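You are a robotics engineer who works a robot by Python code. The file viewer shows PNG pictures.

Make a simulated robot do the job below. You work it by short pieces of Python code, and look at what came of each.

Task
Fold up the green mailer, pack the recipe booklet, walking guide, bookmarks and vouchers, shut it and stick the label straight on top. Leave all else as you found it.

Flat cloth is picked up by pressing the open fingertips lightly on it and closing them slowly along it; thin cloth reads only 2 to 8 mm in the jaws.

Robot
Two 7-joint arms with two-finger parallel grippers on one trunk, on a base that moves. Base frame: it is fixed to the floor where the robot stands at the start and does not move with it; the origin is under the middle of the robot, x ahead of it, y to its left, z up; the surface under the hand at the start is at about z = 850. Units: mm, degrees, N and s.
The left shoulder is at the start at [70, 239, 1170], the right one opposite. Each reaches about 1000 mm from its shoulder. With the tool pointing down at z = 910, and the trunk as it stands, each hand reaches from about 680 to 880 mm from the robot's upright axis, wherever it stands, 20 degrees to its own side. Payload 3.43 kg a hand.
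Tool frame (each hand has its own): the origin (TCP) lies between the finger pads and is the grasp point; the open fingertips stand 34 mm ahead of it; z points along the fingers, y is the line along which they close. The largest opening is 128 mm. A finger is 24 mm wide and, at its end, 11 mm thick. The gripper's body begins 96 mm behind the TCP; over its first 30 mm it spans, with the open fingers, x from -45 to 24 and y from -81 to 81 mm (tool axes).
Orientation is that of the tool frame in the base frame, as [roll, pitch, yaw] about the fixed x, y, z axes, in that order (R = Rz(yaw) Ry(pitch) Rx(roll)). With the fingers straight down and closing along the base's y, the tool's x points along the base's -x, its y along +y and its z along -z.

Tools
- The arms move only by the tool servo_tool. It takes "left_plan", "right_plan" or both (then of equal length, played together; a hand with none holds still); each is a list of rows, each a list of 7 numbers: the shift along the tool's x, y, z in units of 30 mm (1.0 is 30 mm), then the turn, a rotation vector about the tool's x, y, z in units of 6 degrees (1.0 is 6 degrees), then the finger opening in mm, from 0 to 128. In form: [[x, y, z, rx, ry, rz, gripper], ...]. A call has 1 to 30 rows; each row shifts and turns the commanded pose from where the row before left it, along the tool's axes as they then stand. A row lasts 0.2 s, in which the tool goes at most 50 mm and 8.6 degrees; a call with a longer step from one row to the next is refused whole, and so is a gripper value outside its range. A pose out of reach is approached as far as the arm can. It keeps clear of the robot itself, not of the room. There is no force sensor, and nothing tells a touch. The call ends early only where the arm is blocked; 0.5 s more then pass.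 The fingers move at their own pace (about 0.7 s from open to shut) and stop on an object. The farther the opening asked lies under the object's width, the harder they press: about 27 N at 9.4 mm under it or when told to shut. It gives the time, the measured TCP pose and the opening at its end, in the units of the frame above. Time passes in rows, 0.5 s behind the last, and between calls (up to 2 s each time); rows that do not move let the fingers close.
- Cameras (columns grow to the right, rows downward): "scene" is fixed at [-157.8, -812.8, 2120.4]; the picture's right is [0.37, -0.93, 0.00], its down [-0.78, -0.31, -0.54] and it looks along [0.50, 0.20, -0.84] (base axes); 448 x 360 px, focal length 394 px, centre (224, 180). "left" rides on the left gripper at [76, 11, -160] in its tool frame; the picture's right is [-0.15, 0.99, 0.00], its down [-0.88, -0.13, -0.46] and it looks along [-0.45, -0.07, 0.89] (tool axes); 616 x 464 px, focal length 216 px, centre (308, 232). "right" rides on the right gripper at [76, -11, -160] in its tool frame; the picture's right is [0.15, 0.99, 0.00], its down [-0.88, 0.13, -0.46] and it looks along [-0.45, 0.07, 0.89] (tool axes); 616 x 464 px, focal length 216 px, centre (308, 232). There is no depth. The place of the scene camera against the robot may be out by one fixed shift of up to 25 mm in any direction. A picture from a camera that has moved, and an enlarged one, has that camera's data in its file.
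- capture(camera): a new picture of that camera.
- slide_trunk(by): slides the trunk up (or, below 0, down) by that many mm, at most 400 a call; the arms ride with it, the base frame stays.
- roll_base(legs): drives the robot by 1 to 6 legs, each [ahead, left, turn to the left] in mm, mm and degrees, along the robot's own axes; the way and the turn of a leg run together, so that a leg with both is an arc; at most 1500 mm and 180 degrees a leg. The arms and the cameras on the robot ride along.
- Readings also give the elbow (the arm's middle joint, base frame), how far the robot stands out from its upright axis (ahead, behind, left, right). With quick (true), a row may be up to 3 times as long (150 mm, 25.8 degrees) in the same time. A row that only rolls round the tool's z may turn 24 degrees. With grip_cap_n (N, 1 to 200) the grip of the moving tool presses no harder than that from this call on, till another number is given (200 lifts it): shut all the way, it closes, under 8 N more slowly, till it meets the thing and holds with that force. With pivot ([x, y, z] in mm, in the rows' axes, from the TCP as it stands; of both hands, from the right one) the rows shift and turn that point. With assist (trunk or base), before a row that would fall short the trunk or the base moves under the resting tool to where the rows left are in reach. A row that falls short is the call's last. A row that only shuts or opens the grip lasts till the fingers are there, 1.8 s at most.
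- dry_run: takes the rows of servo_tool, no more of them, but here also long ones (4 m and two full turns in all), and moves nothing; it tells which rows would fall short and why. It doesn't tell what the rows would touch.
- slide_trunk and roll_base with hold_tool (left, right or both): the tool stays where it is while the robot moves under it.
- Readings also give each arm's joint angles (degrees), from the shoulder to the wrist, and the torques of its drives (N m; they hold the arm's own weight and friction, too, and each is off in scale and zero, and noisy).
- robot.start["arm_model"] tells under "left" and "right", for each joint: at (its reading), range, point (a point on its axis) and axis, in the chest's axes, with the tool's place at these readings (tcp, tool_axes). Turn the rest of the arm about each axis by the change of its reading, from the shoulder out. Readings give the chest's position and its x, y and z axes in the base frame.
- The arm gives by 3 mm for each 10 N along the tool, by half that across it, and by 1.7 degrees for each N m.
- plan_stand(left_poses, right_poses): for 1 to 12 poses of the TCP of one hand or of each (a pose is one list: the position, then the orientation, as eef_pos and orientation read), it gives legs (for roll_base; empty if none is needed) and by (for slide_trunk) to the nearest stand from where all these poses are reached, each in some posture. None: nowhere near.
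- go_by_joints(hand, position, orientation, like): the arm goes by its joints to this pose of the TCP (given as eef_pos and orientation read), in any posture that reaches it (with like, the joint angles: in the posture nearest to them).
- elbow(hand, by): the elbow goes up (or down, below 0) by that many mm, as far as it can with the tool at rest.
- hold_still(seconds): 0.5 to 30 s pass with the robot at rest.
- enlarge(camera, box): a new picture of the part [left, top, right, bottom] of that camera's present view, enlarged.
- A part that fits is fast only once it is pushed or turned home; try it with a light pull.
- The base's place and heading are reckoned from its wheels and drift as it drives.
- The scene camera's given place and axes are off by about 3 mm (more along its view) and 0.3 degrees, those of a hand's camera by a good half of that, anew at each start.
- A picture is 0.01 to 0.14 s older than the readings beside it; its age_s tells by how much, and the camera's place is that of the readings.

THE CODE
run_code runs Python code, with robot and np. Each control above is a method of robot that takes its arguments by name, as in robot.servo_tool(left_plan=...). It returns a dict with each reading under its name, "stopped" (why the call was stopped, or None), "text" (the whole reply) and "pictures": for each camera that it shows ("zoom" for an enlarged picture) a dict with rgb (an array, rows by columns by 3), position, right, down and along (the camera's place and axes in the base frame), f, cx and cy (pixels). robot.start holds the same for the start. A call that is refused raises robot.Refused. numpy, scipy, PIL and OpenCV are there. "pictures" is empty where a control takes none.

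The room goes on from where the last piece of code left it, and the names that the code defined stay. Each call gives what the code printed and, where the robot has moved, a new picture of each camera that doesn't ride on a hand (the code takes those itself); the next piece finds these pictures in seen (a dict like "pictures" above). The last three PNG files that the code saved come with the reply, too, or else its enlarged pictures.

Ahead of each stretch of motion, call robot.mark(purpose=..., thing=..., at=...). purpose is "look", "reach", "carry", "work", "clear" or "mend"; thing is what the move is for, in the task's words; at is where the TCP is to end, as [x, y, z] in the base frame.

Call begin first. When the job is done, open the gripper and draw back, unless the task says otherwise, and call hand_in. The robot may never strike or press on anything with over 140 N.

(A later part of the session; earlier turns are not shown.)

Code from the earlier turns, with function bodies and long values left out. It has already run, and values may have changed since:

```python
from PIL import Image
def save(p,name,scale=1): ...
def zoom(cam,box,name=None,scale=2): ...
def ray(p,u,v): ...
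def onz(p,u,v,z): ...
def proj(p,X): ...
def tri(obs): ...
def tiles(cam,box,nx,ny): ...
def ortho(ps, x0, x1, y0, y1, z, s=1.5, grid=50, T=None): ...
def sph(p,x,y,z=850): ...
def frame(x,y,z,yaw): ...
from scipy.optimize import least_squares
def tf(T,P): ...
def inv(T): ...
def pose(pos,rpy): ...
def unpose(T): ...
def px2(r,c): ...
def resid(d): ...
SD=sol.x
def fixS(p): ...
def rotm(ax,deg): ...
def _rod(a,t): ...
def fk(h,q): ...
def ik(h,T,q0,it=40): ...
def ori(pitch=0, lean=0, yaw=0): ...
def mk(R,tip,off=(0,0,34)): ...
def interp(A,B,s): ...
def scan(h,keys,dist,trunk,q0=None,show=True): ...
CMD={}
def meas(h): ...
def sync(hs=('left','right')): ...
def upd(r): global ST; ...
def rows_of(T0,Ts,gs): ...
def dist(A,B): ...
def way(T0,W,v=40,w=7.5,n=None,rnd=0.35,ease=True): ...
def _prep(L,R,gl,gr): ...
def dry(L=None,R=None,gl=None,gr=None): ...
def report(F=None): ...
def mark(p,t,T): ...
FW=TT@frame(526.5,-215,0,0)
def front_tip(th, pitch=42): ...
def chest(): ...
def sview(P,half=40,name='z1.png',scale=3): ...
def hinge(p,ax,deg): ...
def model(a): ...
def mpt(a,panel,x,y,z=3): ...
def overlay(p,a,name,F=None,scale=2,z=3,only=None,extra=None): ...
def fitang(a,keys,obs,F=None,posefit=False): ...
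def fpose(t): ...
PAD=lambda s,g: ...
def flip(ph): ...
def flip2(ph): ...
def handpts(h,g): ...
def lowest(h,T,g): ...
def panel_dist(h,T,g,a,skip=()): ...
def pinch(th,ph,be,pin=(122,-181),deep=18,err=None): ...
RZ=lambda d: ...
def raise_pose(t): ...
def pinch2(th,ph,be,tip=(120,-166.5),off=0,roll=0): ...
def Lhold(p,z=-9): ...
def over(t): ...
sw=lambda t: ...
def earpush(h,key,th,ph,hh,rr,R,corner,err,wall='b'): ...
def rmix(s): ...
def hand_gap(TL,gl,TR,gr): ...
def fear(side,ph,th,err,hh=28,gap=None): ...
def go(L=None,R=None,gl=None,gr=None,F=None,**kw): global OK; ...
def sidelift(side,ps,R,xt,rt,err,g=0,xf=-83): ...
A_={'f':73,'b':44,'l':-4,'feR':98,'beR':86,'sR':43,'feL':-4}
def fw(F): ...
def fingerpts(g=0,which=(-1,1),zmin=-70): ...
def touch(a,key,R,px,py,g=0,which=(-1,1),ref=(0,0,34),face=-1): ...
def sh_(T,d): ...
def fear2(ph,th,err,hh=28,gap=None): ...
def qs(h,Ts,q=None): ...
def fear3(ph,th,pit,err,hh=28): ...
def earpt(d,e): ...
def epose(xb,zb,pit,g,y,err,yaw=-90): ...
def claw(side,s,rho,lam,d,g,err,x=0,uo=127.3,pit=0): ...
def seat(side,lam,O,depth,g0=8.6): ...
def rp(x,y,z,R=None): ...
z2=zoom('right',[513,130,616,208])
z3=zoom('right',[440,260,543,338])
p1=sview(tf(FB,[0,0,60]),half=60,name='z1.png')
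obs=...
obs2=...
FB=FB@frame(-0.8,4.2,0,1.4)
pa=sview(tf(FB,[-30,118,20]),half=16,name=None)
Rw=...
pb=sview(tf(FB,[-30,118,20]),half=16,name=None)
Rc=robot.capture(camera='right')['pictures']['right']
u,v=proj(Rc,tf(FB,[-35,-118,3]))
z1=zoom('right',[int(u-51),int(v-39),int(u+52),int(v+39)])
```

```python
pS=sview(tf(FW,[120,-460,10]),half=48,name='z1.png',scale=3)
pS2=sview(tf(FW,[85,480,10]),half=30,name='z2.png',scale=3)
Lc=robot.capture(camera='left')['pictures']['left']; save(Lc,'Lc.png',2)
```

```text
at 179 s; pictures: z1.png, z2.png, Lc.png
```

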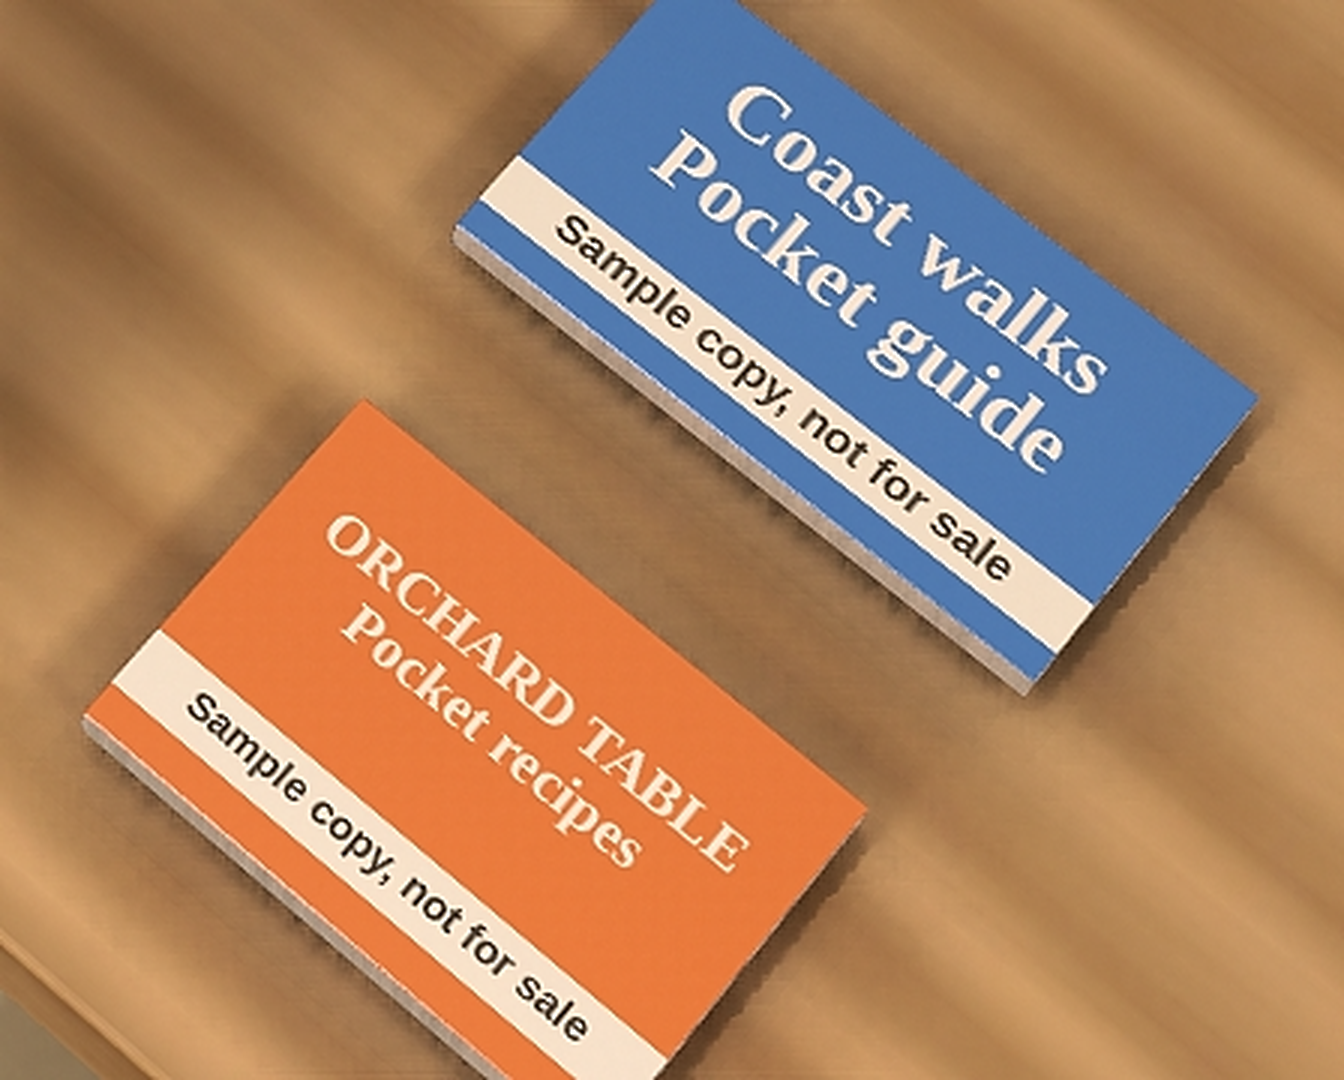

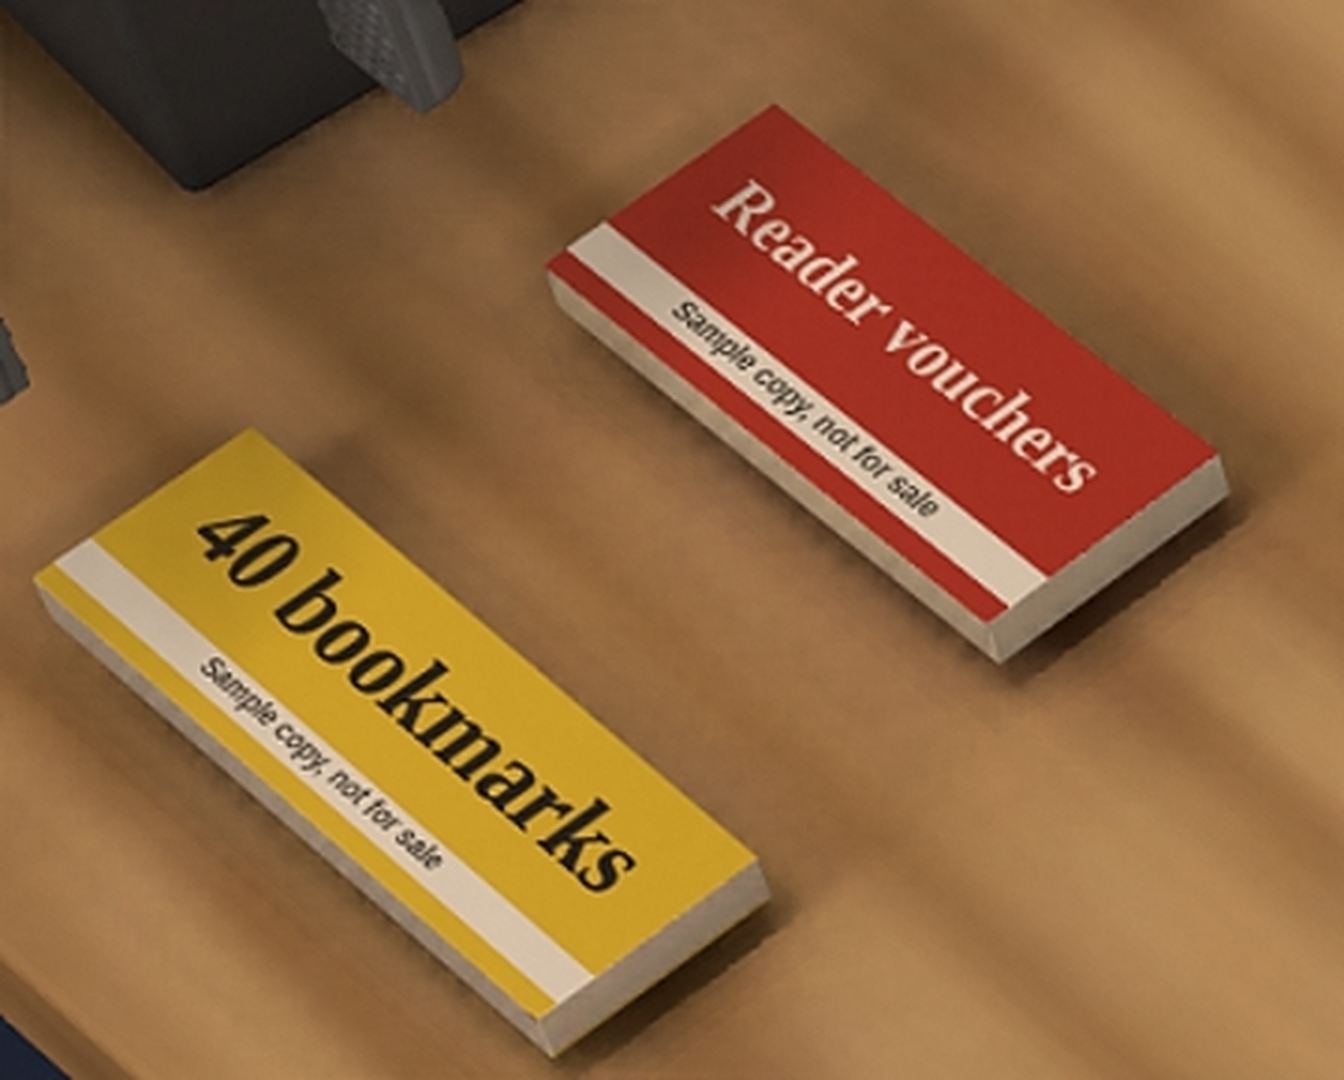

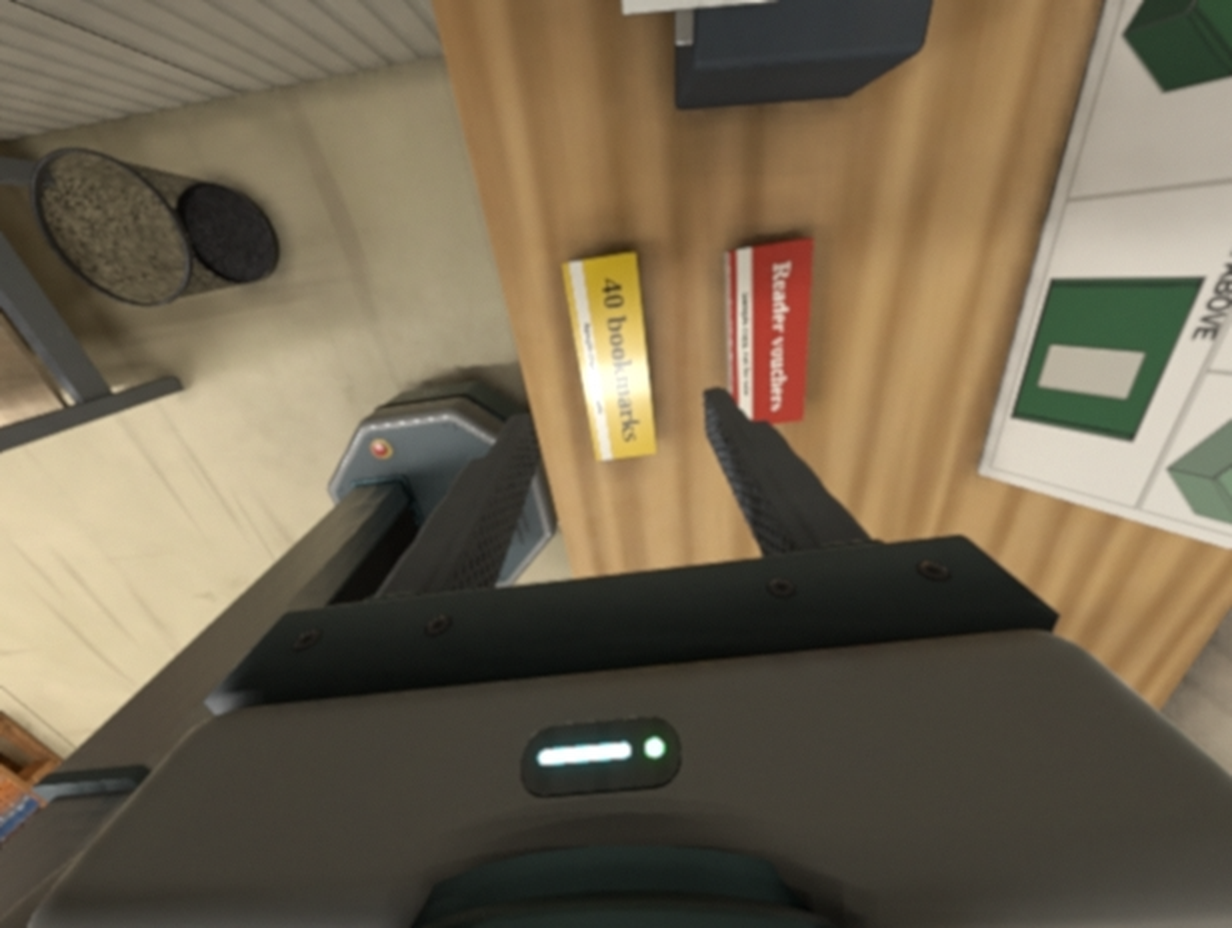

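```python
def fitblk(obs,x0,fix=None):
    "obs: (pic,scale,u,v,sx,sy,top); gives x,y,yaw,w(x),l(y),h in FW"
    def res(v):
        v=v.copy()
        for k,val in (fix or {}).items(): v[k]=val
        F=FW@frame(v[0],v[1],0,v[2]); r=[]
        for p,s,u,w,sx,sy,t in obs:
            X=tf(F,[sx*v[3]/2,sy*v[4]/2,t*v[5]]); r+=list((proj(p,X)-np.array([u,w])/s)*((X-p['position'])@p['along'])/p['f'])
        return r
    so=least_squares(res,x0); v=so.x
    for k,val in (fix or {}).items(): v[k]=val
    print(v.round(1),'max res',np.abs(so.fun).max().round(1)); return v
BK=fitblk([(pS,3,365,400,1,1,1),(pS,3,867,809,1,-1,1),(pS,3,83,718,-1,1,1),(pS,3,84,735,-1,1,0)],[42,-460,0,105,148,12])
GD=fitblk([(pS,3,1257,397,1,-1,1),(pS,3,1031,678,-1,-1,1),(pS,3,1026,696,-1,-1,0),(pS,3,455,226,-1,1,1),(pS,3,454,243,-1,1,0)],[194,-460,0,98,170,12])
bm=[(pS2,3,251,428,1,1,1),(pS2,3,757,857,1,-1,1),(pS2,3,771,898,1,-1,0),(pS2,3,539,1018,-1,-1,1),(pS2,3,554,1058,-1,-1,0),(pS2,3,33,580,-1,1,1)]
vc=[(pS2,3,775,103,1,1,1),(pS2,3,1217,455,1,-1,1),(pS2,3,1229,495,1,-1,0),(pS2,3,988,622,-1,-1,1),(pS2,3,1000,664,-1,-1,0),(pS2,3,546,265,-1,1,1)]
BM=fitblk(bm,[25,480,0,50,150,15]); VC=fitblk(vc,[140,480,0,60,130,15])
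BM2=fitblk([(Lc,2,563,262,-1,1,1),(Lc,2,636,252,1,1,1),(Lc,2,657,453,1,-1,1),(Lc,2,598,461,-1,-1,1)],BM,{5:BM[5]})
VC2=fitblk([(Lc,2,730,251,-1,1,1),(Lc,2,813,239,1,1,1),(Lc,2,803,420,1,-1,1)],VC,{5:VC[5]})
```

```text
[ 4.540e+01 -4.570e+02  1.000e-01  1.054e+02  1.474e+02  1.190e+01] max res 0.6
[ 1.970e+02 -4.565e+02  2.000e-01  9.460e+01  1.700e+02  1.020e+01] max res 0.5
[ 2.110e+01  4.871e+02 -3.000e-01  4.960e+01  1.499e+02  1.180e+01] max res 0.2
[ 1.368e+02  4.886e+02 -2.000e-01  5.530e+01  1.301e+02  1.170e+01] max res 0.2
[ 1.980e+01  4.699e+02 -4.000e-01  5.140e+01  1.569e+02  1.180e+01] max res 0.4
[ 1.389e+02  4.715e+02 -1.000e-01  5.660e+01  1.343e+02  1.170e+01] max res 0.4
at 179 s; pictures: none, as the robot has not moved
```

```python
np.set_printoptions(suppress=True)
print(np.array(Lc['position']).round(1), tf(meas('left'),[76,11,-160]).round(1), Lc['along'], (meas('left')[:3,:3]@[-0.45,-0.07,0.89]).round(3), Lc['f'],Lc['cx'],Lc['cy'],Lc.get('age_s'))
def blk(v): 
    F=FW@frame(v[0],v[1],0,v[2]); return [tf(F,[(sx*v[3]/2,sy*v[4]/2,z) for sx,sy in((1,1),(1,-1),(-1,-1),(-1,1))]) for z in (0,v[5])]
z1=zoom('left',[262,100,432,240]); overlay(z1,A_,'z1.png',FB,2,only=[],extra=blk(BM)+blk(VC))
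for (a,b) in [((251,428),(636,252)),((757,857),(657,453)),((539,1018),(598,461)),((33,580),(563,262)),((775,103),(813,239)),((1217,455),(803,420))]:
    X=tri([(pS2,a[0]/3,a[1]/3),(Lc,b[0]/2,b[1]/2)]); X=X[0] if isinstance(X,tuple) else X; print(tf(inv(FW),X).round(1))
print(SD)
```

```text
[ 643.3  122.8 1195.3] [ 642.4  124.3 1194.9] [-0.2195 -0.4001 -0.8898] [-0.222 -0.397 -0.89 ] 215.5 308.0 232.0 0.029
[ 43.6 548.7  25.8]
[ 42.4 399.7  27.1]
[ -6.6 399.5  27.1]
[ -5.6 549.9  24.2]
[159.1 539.2  28.4]
[159.3 411.5  27. ]
[ 9.43782243 12.73473566  4.44194954]
at 179 s; pictures: z1.png
```

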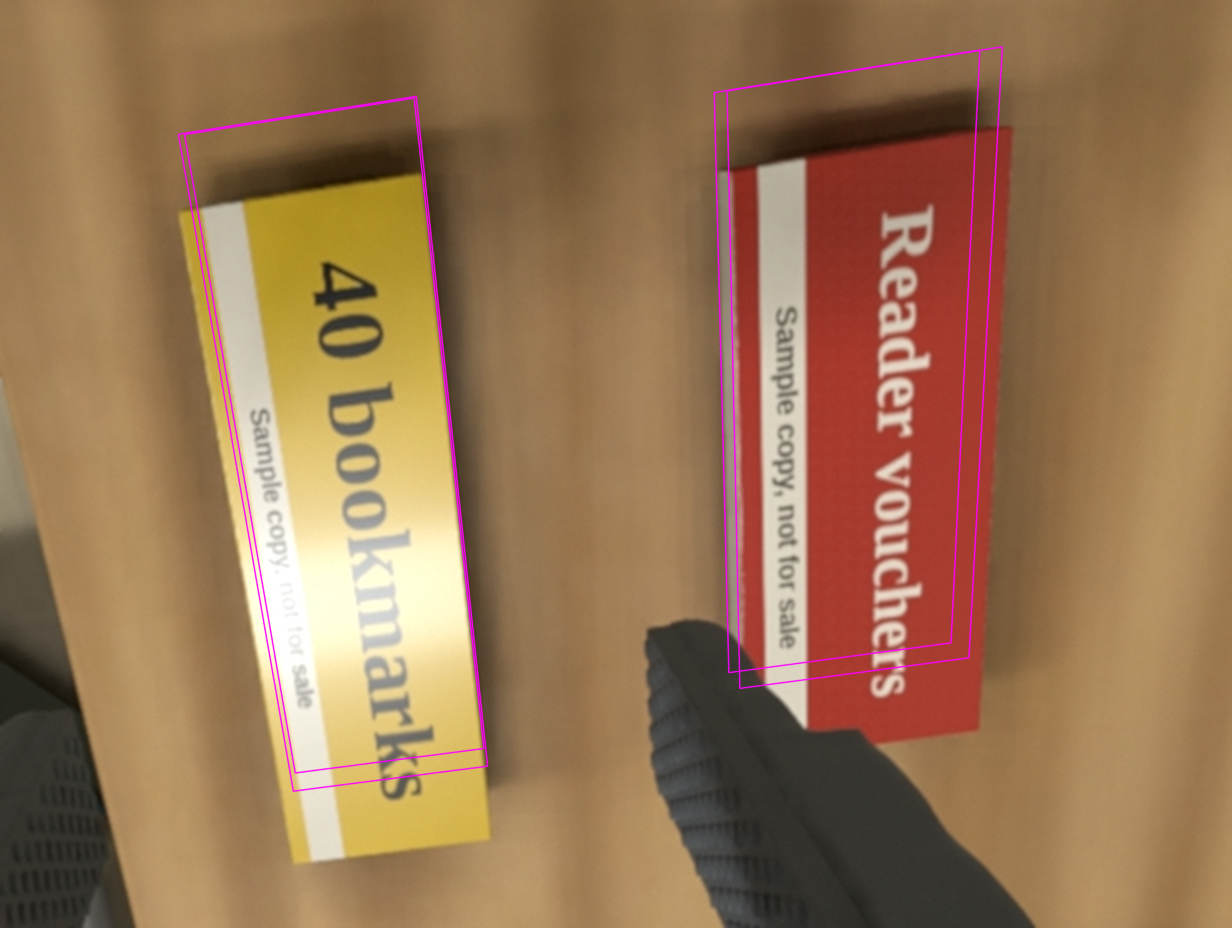

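```python
BM=np.array([18.4,474.4,-0.3,50,150,26.5]); VC=np.array([131.6,475.3,-0.2,55,130,27.5])
RB0=FW@mk(ori(0,0,-90),[40,-459,115])
Rw=[rp(0,121,72),rp(0,121,79),rp(0,121,86)]
R2=way(Rw[-1],[rp(-4,118,122),FB@mk(ori(0,0,-35),[-22,-130,140]),RB0],v=45,w=8.2,rnd=0.35)
gr=[0]*3+list(np.interp(range(len(R2)),[len(R2)-7,len(R2)-2],[0,128]))
print([panel_dist('right',T,g,A_) for T,g in zip(R2,gr[3:])])
r=dry(None,Rw+R2,None,gr)
mark('reach','recipe booklet',RB0)
r=go(None,Rw+R2,None,gr,F=FW)
Rc=robot.capture(camera='right')['pictures']['right']; save(Rc,'Rc.png',2)
p1=sview(tf(FB,[0,0,60]),half=60,name=None); overlay(p1,A_,'z1.png',FB,3)
```

```text
[{}, {}, {}, {}, {}, {}, {}, {}, {}, {}, {}, {}, {}, {}, {}]
DRY 18 every row is in reach
left tip [ 22.4 480.1 149.7] err [-0.6 -0.7 -0.9] rot [-0.   0.1  0. ] gap 80.6 q [94, 72, -79, 106, 95, -104, -55]
right tip [  41.  -460.8  116. ] err [ 1.  -1.8  1. ] rot [ 0.1 -0.  -0. ] gap 128.0 q [101, 69, -94, 104, -85, 95, -55]
at 184 s; pictures: scene, Rc.png, z1.png
```

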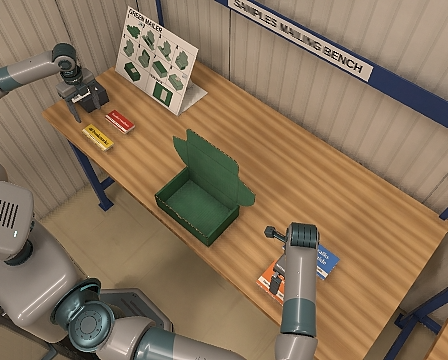

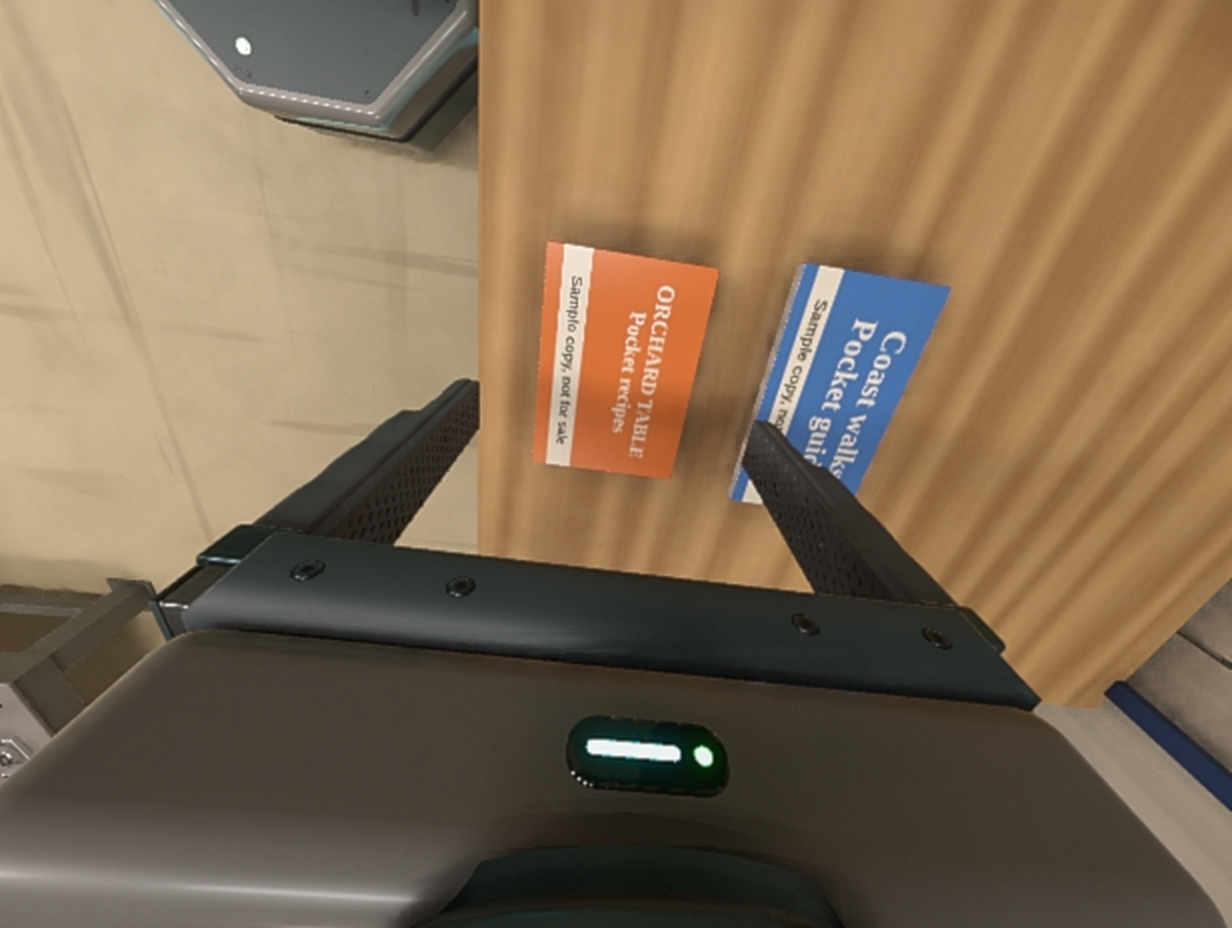

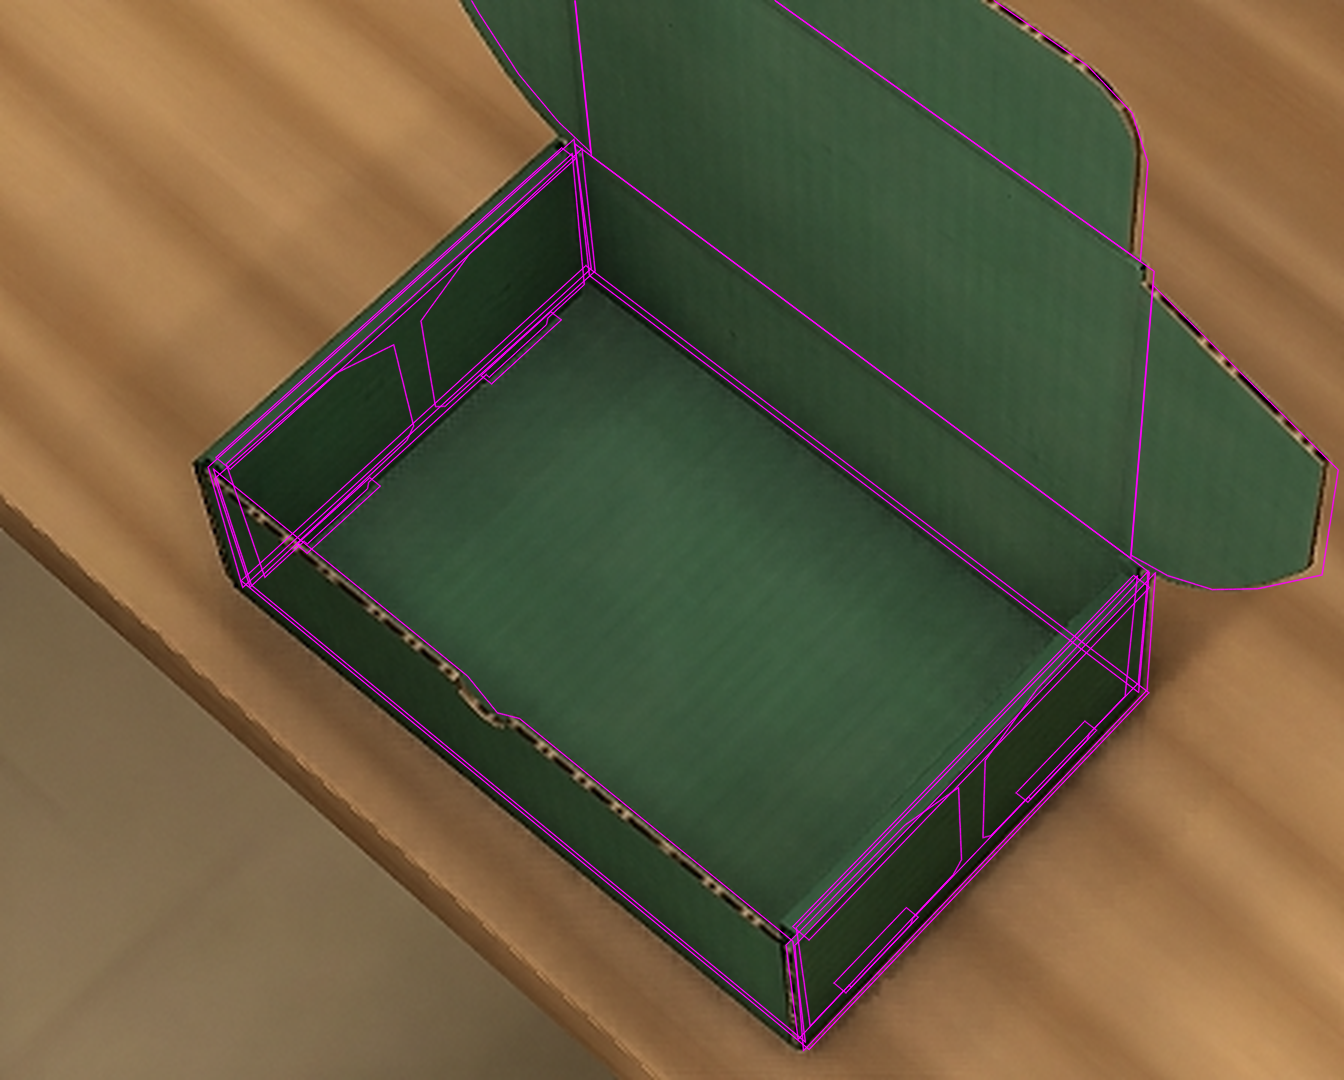

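```python
z1=zoom('right',[255,105,485,265],'z1.png')
def T3(a,b,pa,sa,pb,sb):
    X=tri([(pa,a[0]/sa,a[1]/sa),(pb,b[0]/sb,b[1]/sb)]); X=X[0] if isinstance(X,tuple) else X; return tf(inv(FW),X).round(1)
for a,b in [((365,400),(718,268)),((867,809),(671,478)),((83,718),(547,242)),((455,226),(805,264)),((1031,678),(734,499))]: print(T3(a,b,pS,3,Rc,2))
v=fitblk([(Rc,2,718,268,1,1,1),(Rc,2,671,478,1,-1,1),(Rc,2,547,242,-1,1,1),(Rc,2,533,462,-1,-1,1)],[42,-460,0,105,148,25],{3:105,4:148})
v=fitblk([(Rc,2,805,264,-1,1,1),(Rc,2,950,287,1,1,1),(Rc,2,734,499,-1,-1,1)],[192,-460,0,95,170,25],{3:95,4:170})
```

```text
[  88.6 -388.7   40. ]
[  91.8 -531.9   31.8]
[ -11.  -388.3   26.7]
[ 126.8 -380.8   65.8]
[ 141.6 -541.8   33.8]
[  42.2 -464.6    0.5  105.   148.    21.6] max res 0.4
[ 195.3 -464.6    0.8   95.   170.    18.9] max res 0.4
at 184 s; pictures: z1.png
```

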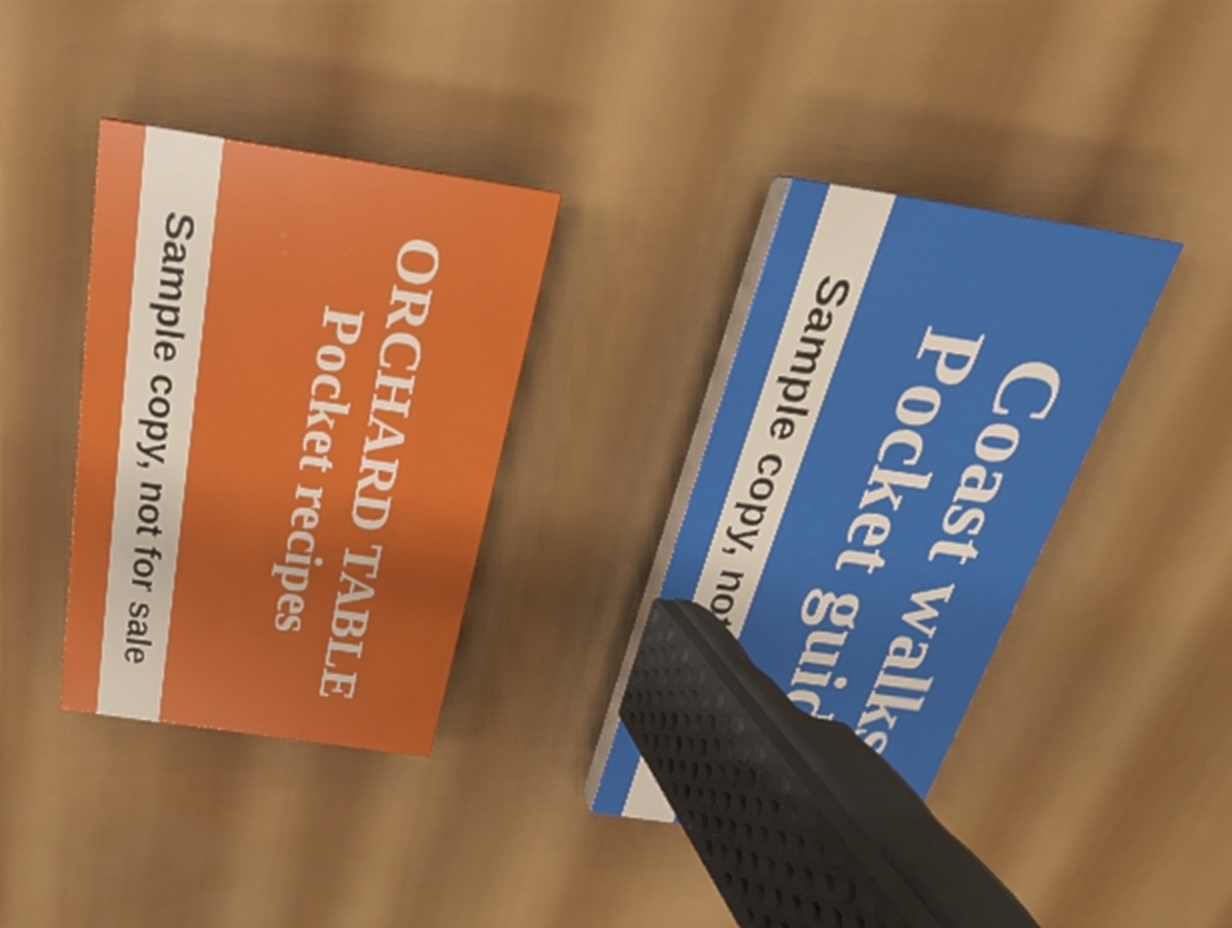

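```python
zA=z1; RcA=Rc
eR=np.array([1,-1.8,1.])
def rw(x,y,z,yaw=0): return FW@mk(ori(0,0,-90+yaw),np.array([x,y,z])-eR)
Rw=way(CMD['right'],[rw(42,-464,40,0.4)],v=32)
mark('reach','recipe booklet',rw(42,-464,13,0.4))
r=go(None,Rw,None,128,F=FW)
Rc=robot.capture(camera='right')['pictures']['right']; save(Rc,'Rc.png',2)
z1=zoom('right',[245,105,515,305],'z1.png')
```

```text
left tip [ 22.1 480.1 150. ] err [-0.9 -0.9 -0.6] rot [0.1 0.1 0.1] gap 80.6 q [94, 72, -79, 106, 95, -104, -55]
right tip [  40.9 -463.7   41. ] err [ 0.  -1.4  2. ] rot [-0.1  0.2  0.1] gap 128.0 q [93, 70, -96, 105, -90, 87, -56]
at 185 s; pictures: scene, Rc.png, z1.png
```

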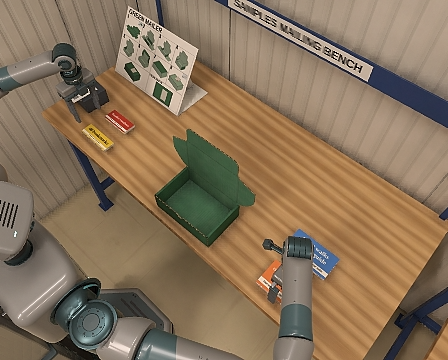

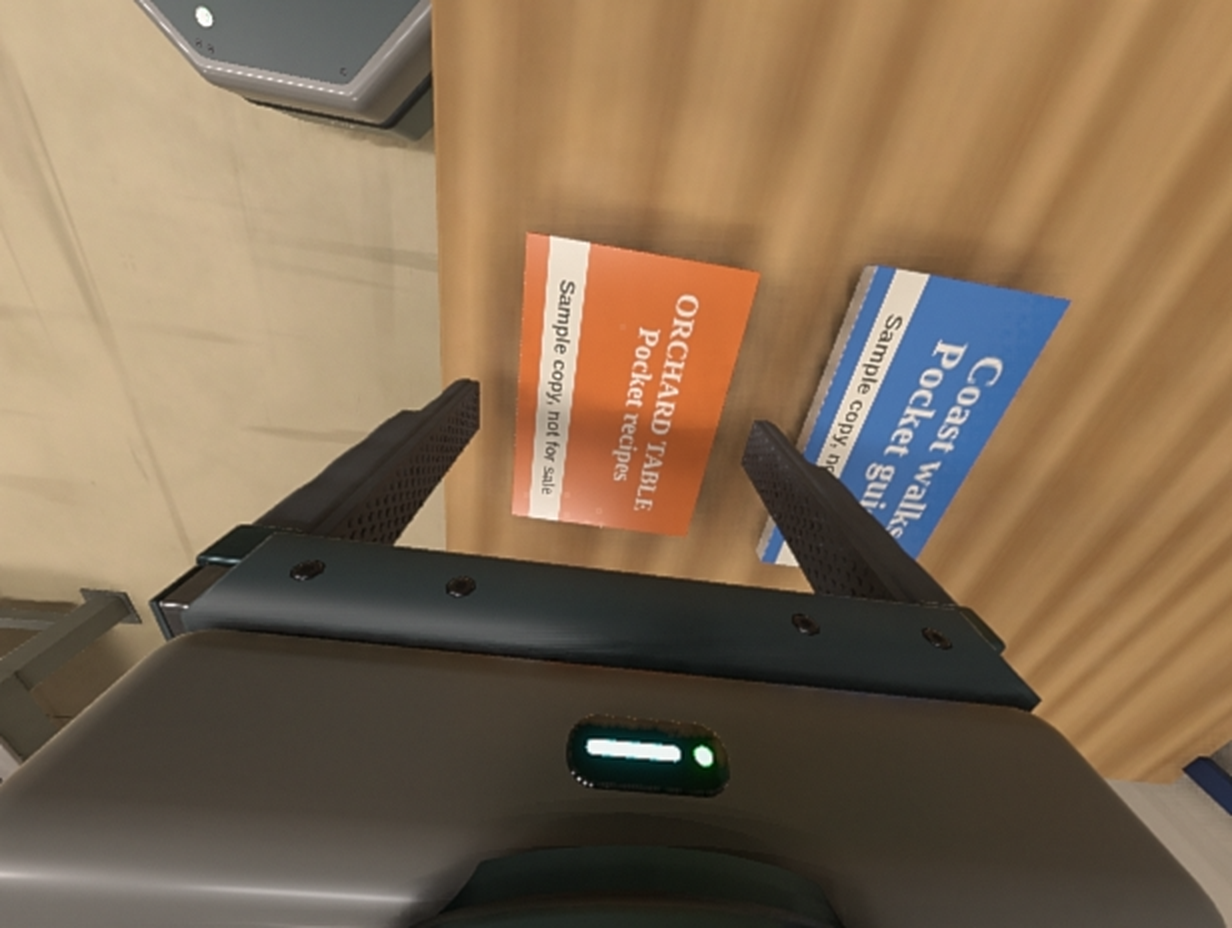

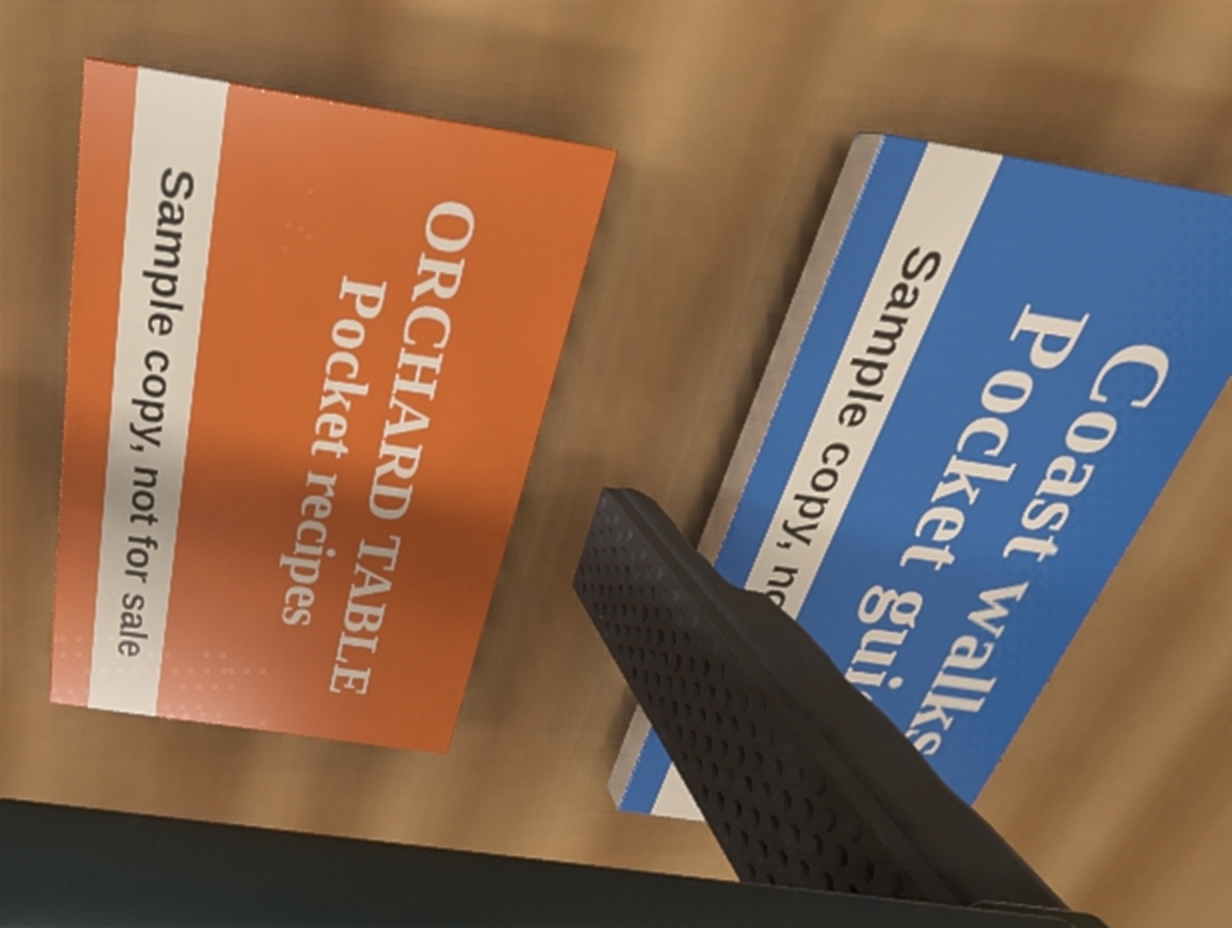

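```python
BK=fitblk([(zA,2,101,118,-1,1,1),(zA,2,560,193,1,1,1),(zA,2,430,756,1,-1,1),(zA,2,62,709,-1,-1,1),(z1,2,86,57,-1,1,1),(z1,2,617,151,1,1,1),(z1,2,447,753,1,-1,1),(z1,2,51,702,-1,-1,1)],[42,-464,0,105,148,24])
GD=fitblk([(zA,2,792,178,-1,1,1),(zA,2,1184,243,1,1,1),(zA,2,591,812,-1,-1,1),(z1,2,885,134,-1,1,1),(z1,2,619,809,-1,-1,1),(Rc,2,1071,299,1,1,1)],[195,-464,0,95,170,22])
print(T3((776,177),(859,132),zA,2,z1,2),T3((792,178),(885,134),zA,2,z1,2),T3((584,795),(608,784),zA,2,z1,2),T3((591,812),(619,809),zA,2,z1,2))
```

```text
[  43.1 -466.     0.1  108.2  153.1   13.9] max res 1.4
[ 192.5 -463.1    0.1   94.2  169.8   23.1] max res 1.4
[ 144.3 -378.6   16. ] [ 143.8 -378.6   26.4] [ 151.9 -556.9   -1.2] [ 149.6 -553.9   14.2]
at 185 s; pictures: none, as the robot has not moved
```

```python
v=fitblk([(z1,2,86,57,-1,1,1),(z1,2,617,151,1,1,1),(z1,2,447,753,1,-1,1),(z1,2,51,702,-1,-1,1)],[42,-464,0,105,148,24],{3:105,4:148})
eR=np.array([0,-1.4,2.])
G=rw(v[0],v[1],11.5,0.2)
Rw=[interp(CMD['right'],G,0.55),interp(CMD['right'],G,0.92),G,G,G]
mark('reach','recipe booklet',G)
r=go(None,Rw,None,[128,128,124,108,90],F=FW)
Rc=robot.capture(camera='right')['pictures']['right']; save(Rc,'Rc.png',1.5)
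```

```text
[  42.9 -462.4    0.   105.   148.    21.8] max res 0.2
left tip [ 22.2 480.1 149.9] err [-0.8 -0.8 -0.7] rot [0.1 0.1 0.1] gap 80.6 q [94, 72, -79, 106, 95, -104, -55]
right tip [  43.7 -460.3   10.8] err [1.1 0.7 1.3] rot [-0.   0.3  0.4] gap 104.6 q [92, 69, -98, 104, -91, 84, -56]
at 187 s; pictures: scene, Rc.png
```

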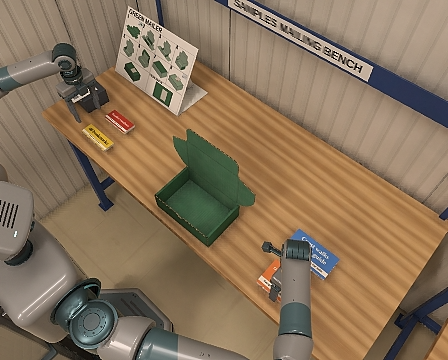

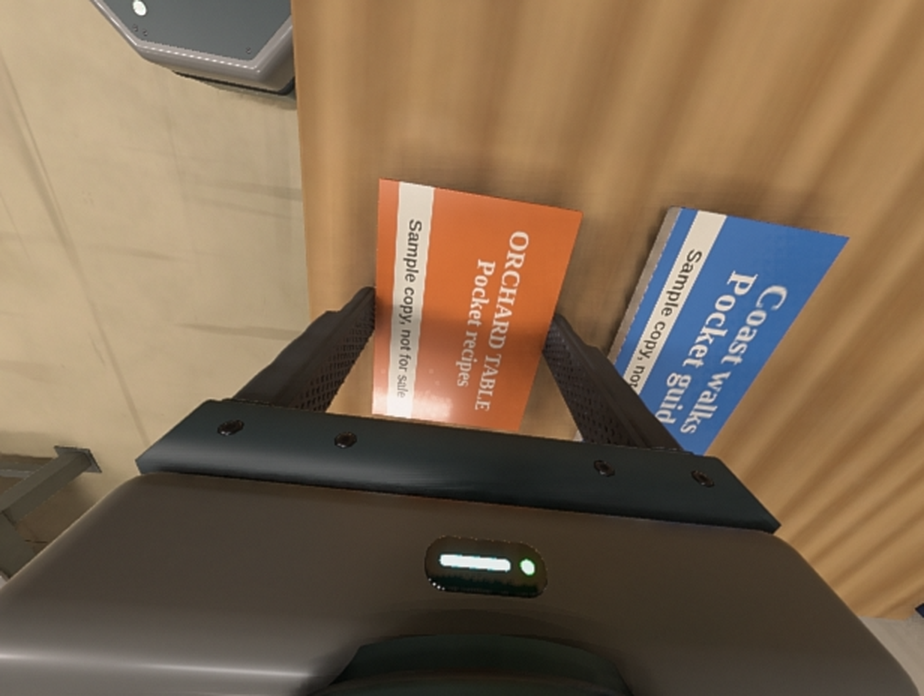

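```python
def rb(x,y,z,e=None): return FB@mk(ori(0,0,-90),np.array([x,y,z])-(eR if e is None else e))
eR=np.array([1,1.,1.5])
Rw=way(CMD['right'],[sh_(CMD['right'],[0,0,95]),rb(-15,-215,122),rb(-8,-20,120),rb(-2,1.5,96)],v=40,w=6,rnd=0.4)
print([tf(inv(FB)@T,[0,0,34]).round(0).tolist() for T in Rw]); print([panel_dist('right',T,105,A_) for T in Rw[-6:]])
r=dry(None,Rw,None,90)
mark('carry','recipe booklet',rb(-2,1.5,4))
r=go(None,Rw,None,90)
Rc=robot.capture(camera='right')['pictures']['right']; overlay(Rc,A_,'Rc.png',FB,2)
```

```text
[[-26.0, -405.0, 31.0], [-26.0, -404.0, 69.0], [-25.0, -388.0, 102.0], [-23.0, -350.0, 109.0], [-21.0, -312.0, 112.0], [-19.0, -274.0, 115.0], [-17.0, -236.0, 118.0], [-16.0, -197.0, 119.0], [-14.0, -159.0, 120.0], [-13.0, -120.0, 120.0], [-11.0, -82.0, 119.0], [-10.0, -44.0, 119.0], [-6.0, -10.0, 106.0], [-3.0, 0.0, 94.0]]
[{}, {}, {}, {}, {}, {}]
DRY 14 every row is in reach
left tip [-23.7 536.8 150.4] err [-0.5 -0.6 -0.2] rot [0.  0.1 0.1] gap 80.6 q [94, 72, -79, 106, 96, -104, -55]
right tip [-3.3  1.7 98. ] err [-0.2  1.2  3.5] rot [ 0.   0.2 -0.1] gap 104.6 q [100, 24, -94, 106, -82, 87, -10]
at 190 s; pictures: scene, Rc.png
```

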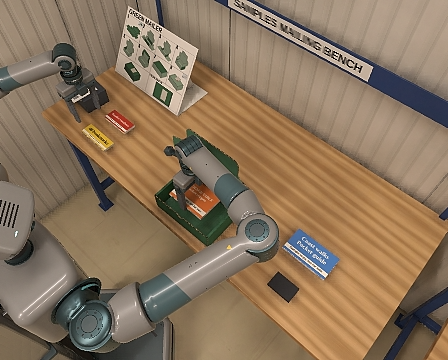

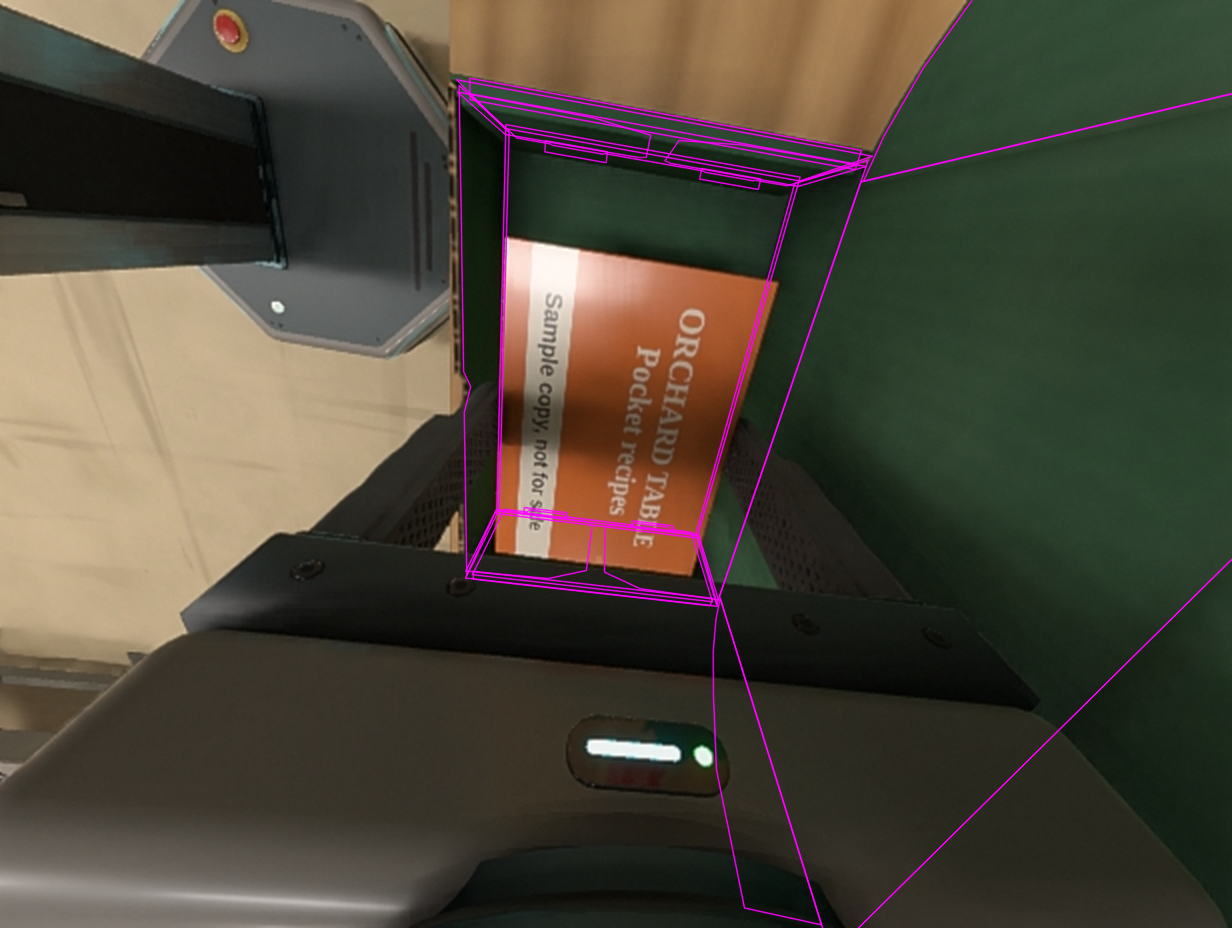

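```python
pr_=sview(tf(FW,[43,-462,5]),half=22,name=None); Image.fromarray(np.clip(pr_['rgb']*1.8,0,255).astype(np.uint8)).resize((1344,1080),Image.LANCZOS).save('z1.png')
```

```text
at 190 s; pictures: z1.png
```

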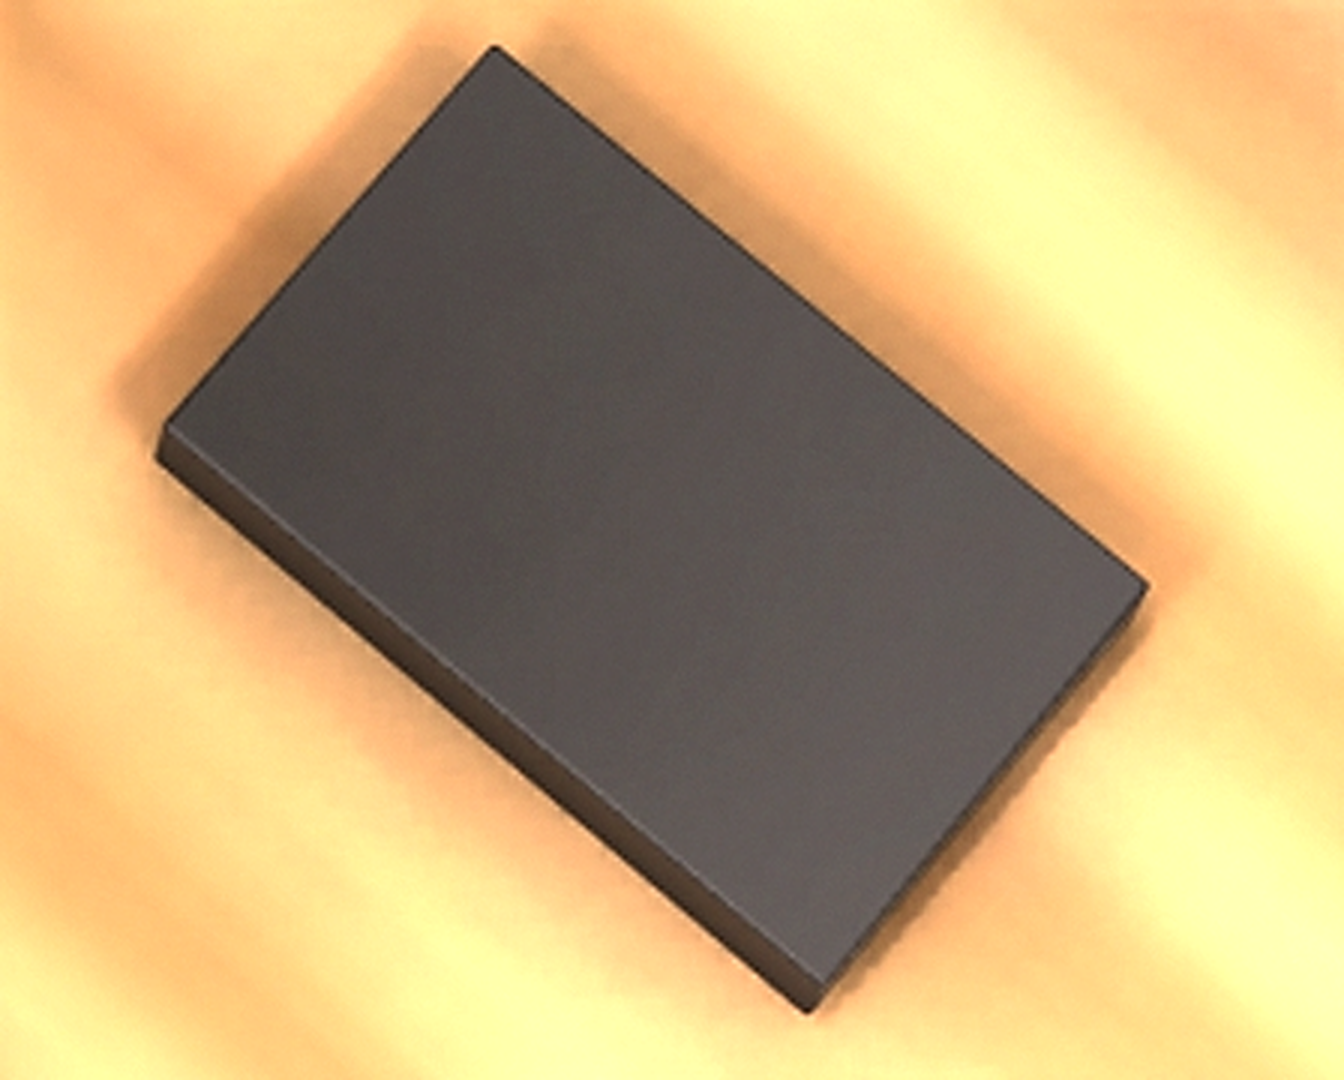

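```python
eR=np.array([-0.2,1.2,3.0])
Pl=rb(-1,1.5,3.2)
Rw=way(CMD['right'],[rb(-1.5,1.5,10)],v=34)+[Pl,Pl,Pl]
gr=[90]*(len(Rw)-1)+[113]
mark('carry','recipe booklet',Pl)
r=go(None,Rw,None,gr)
Rc=robot.capture(camera='right')['pictures']['right']; overlay(Rc,A_,'Rc.png',FB,2)
```

```text
left tip [-23.9 537.2 150.3] err [-0.8 -0.2 -0.3] rot [0.  0.1 0.1] gap 80.6 q [94, 72, -79, 106, 96, -104, -55]
right tip [-0.  -0.9  2.6] err [ 0.8 -1.2  2.4] rot [ 0.   0.1 -0.1] gap 113.4 q [92, 24, -99, 105, -91, 82, -10]
at 192 s; pictures: scene, Rc.png
```

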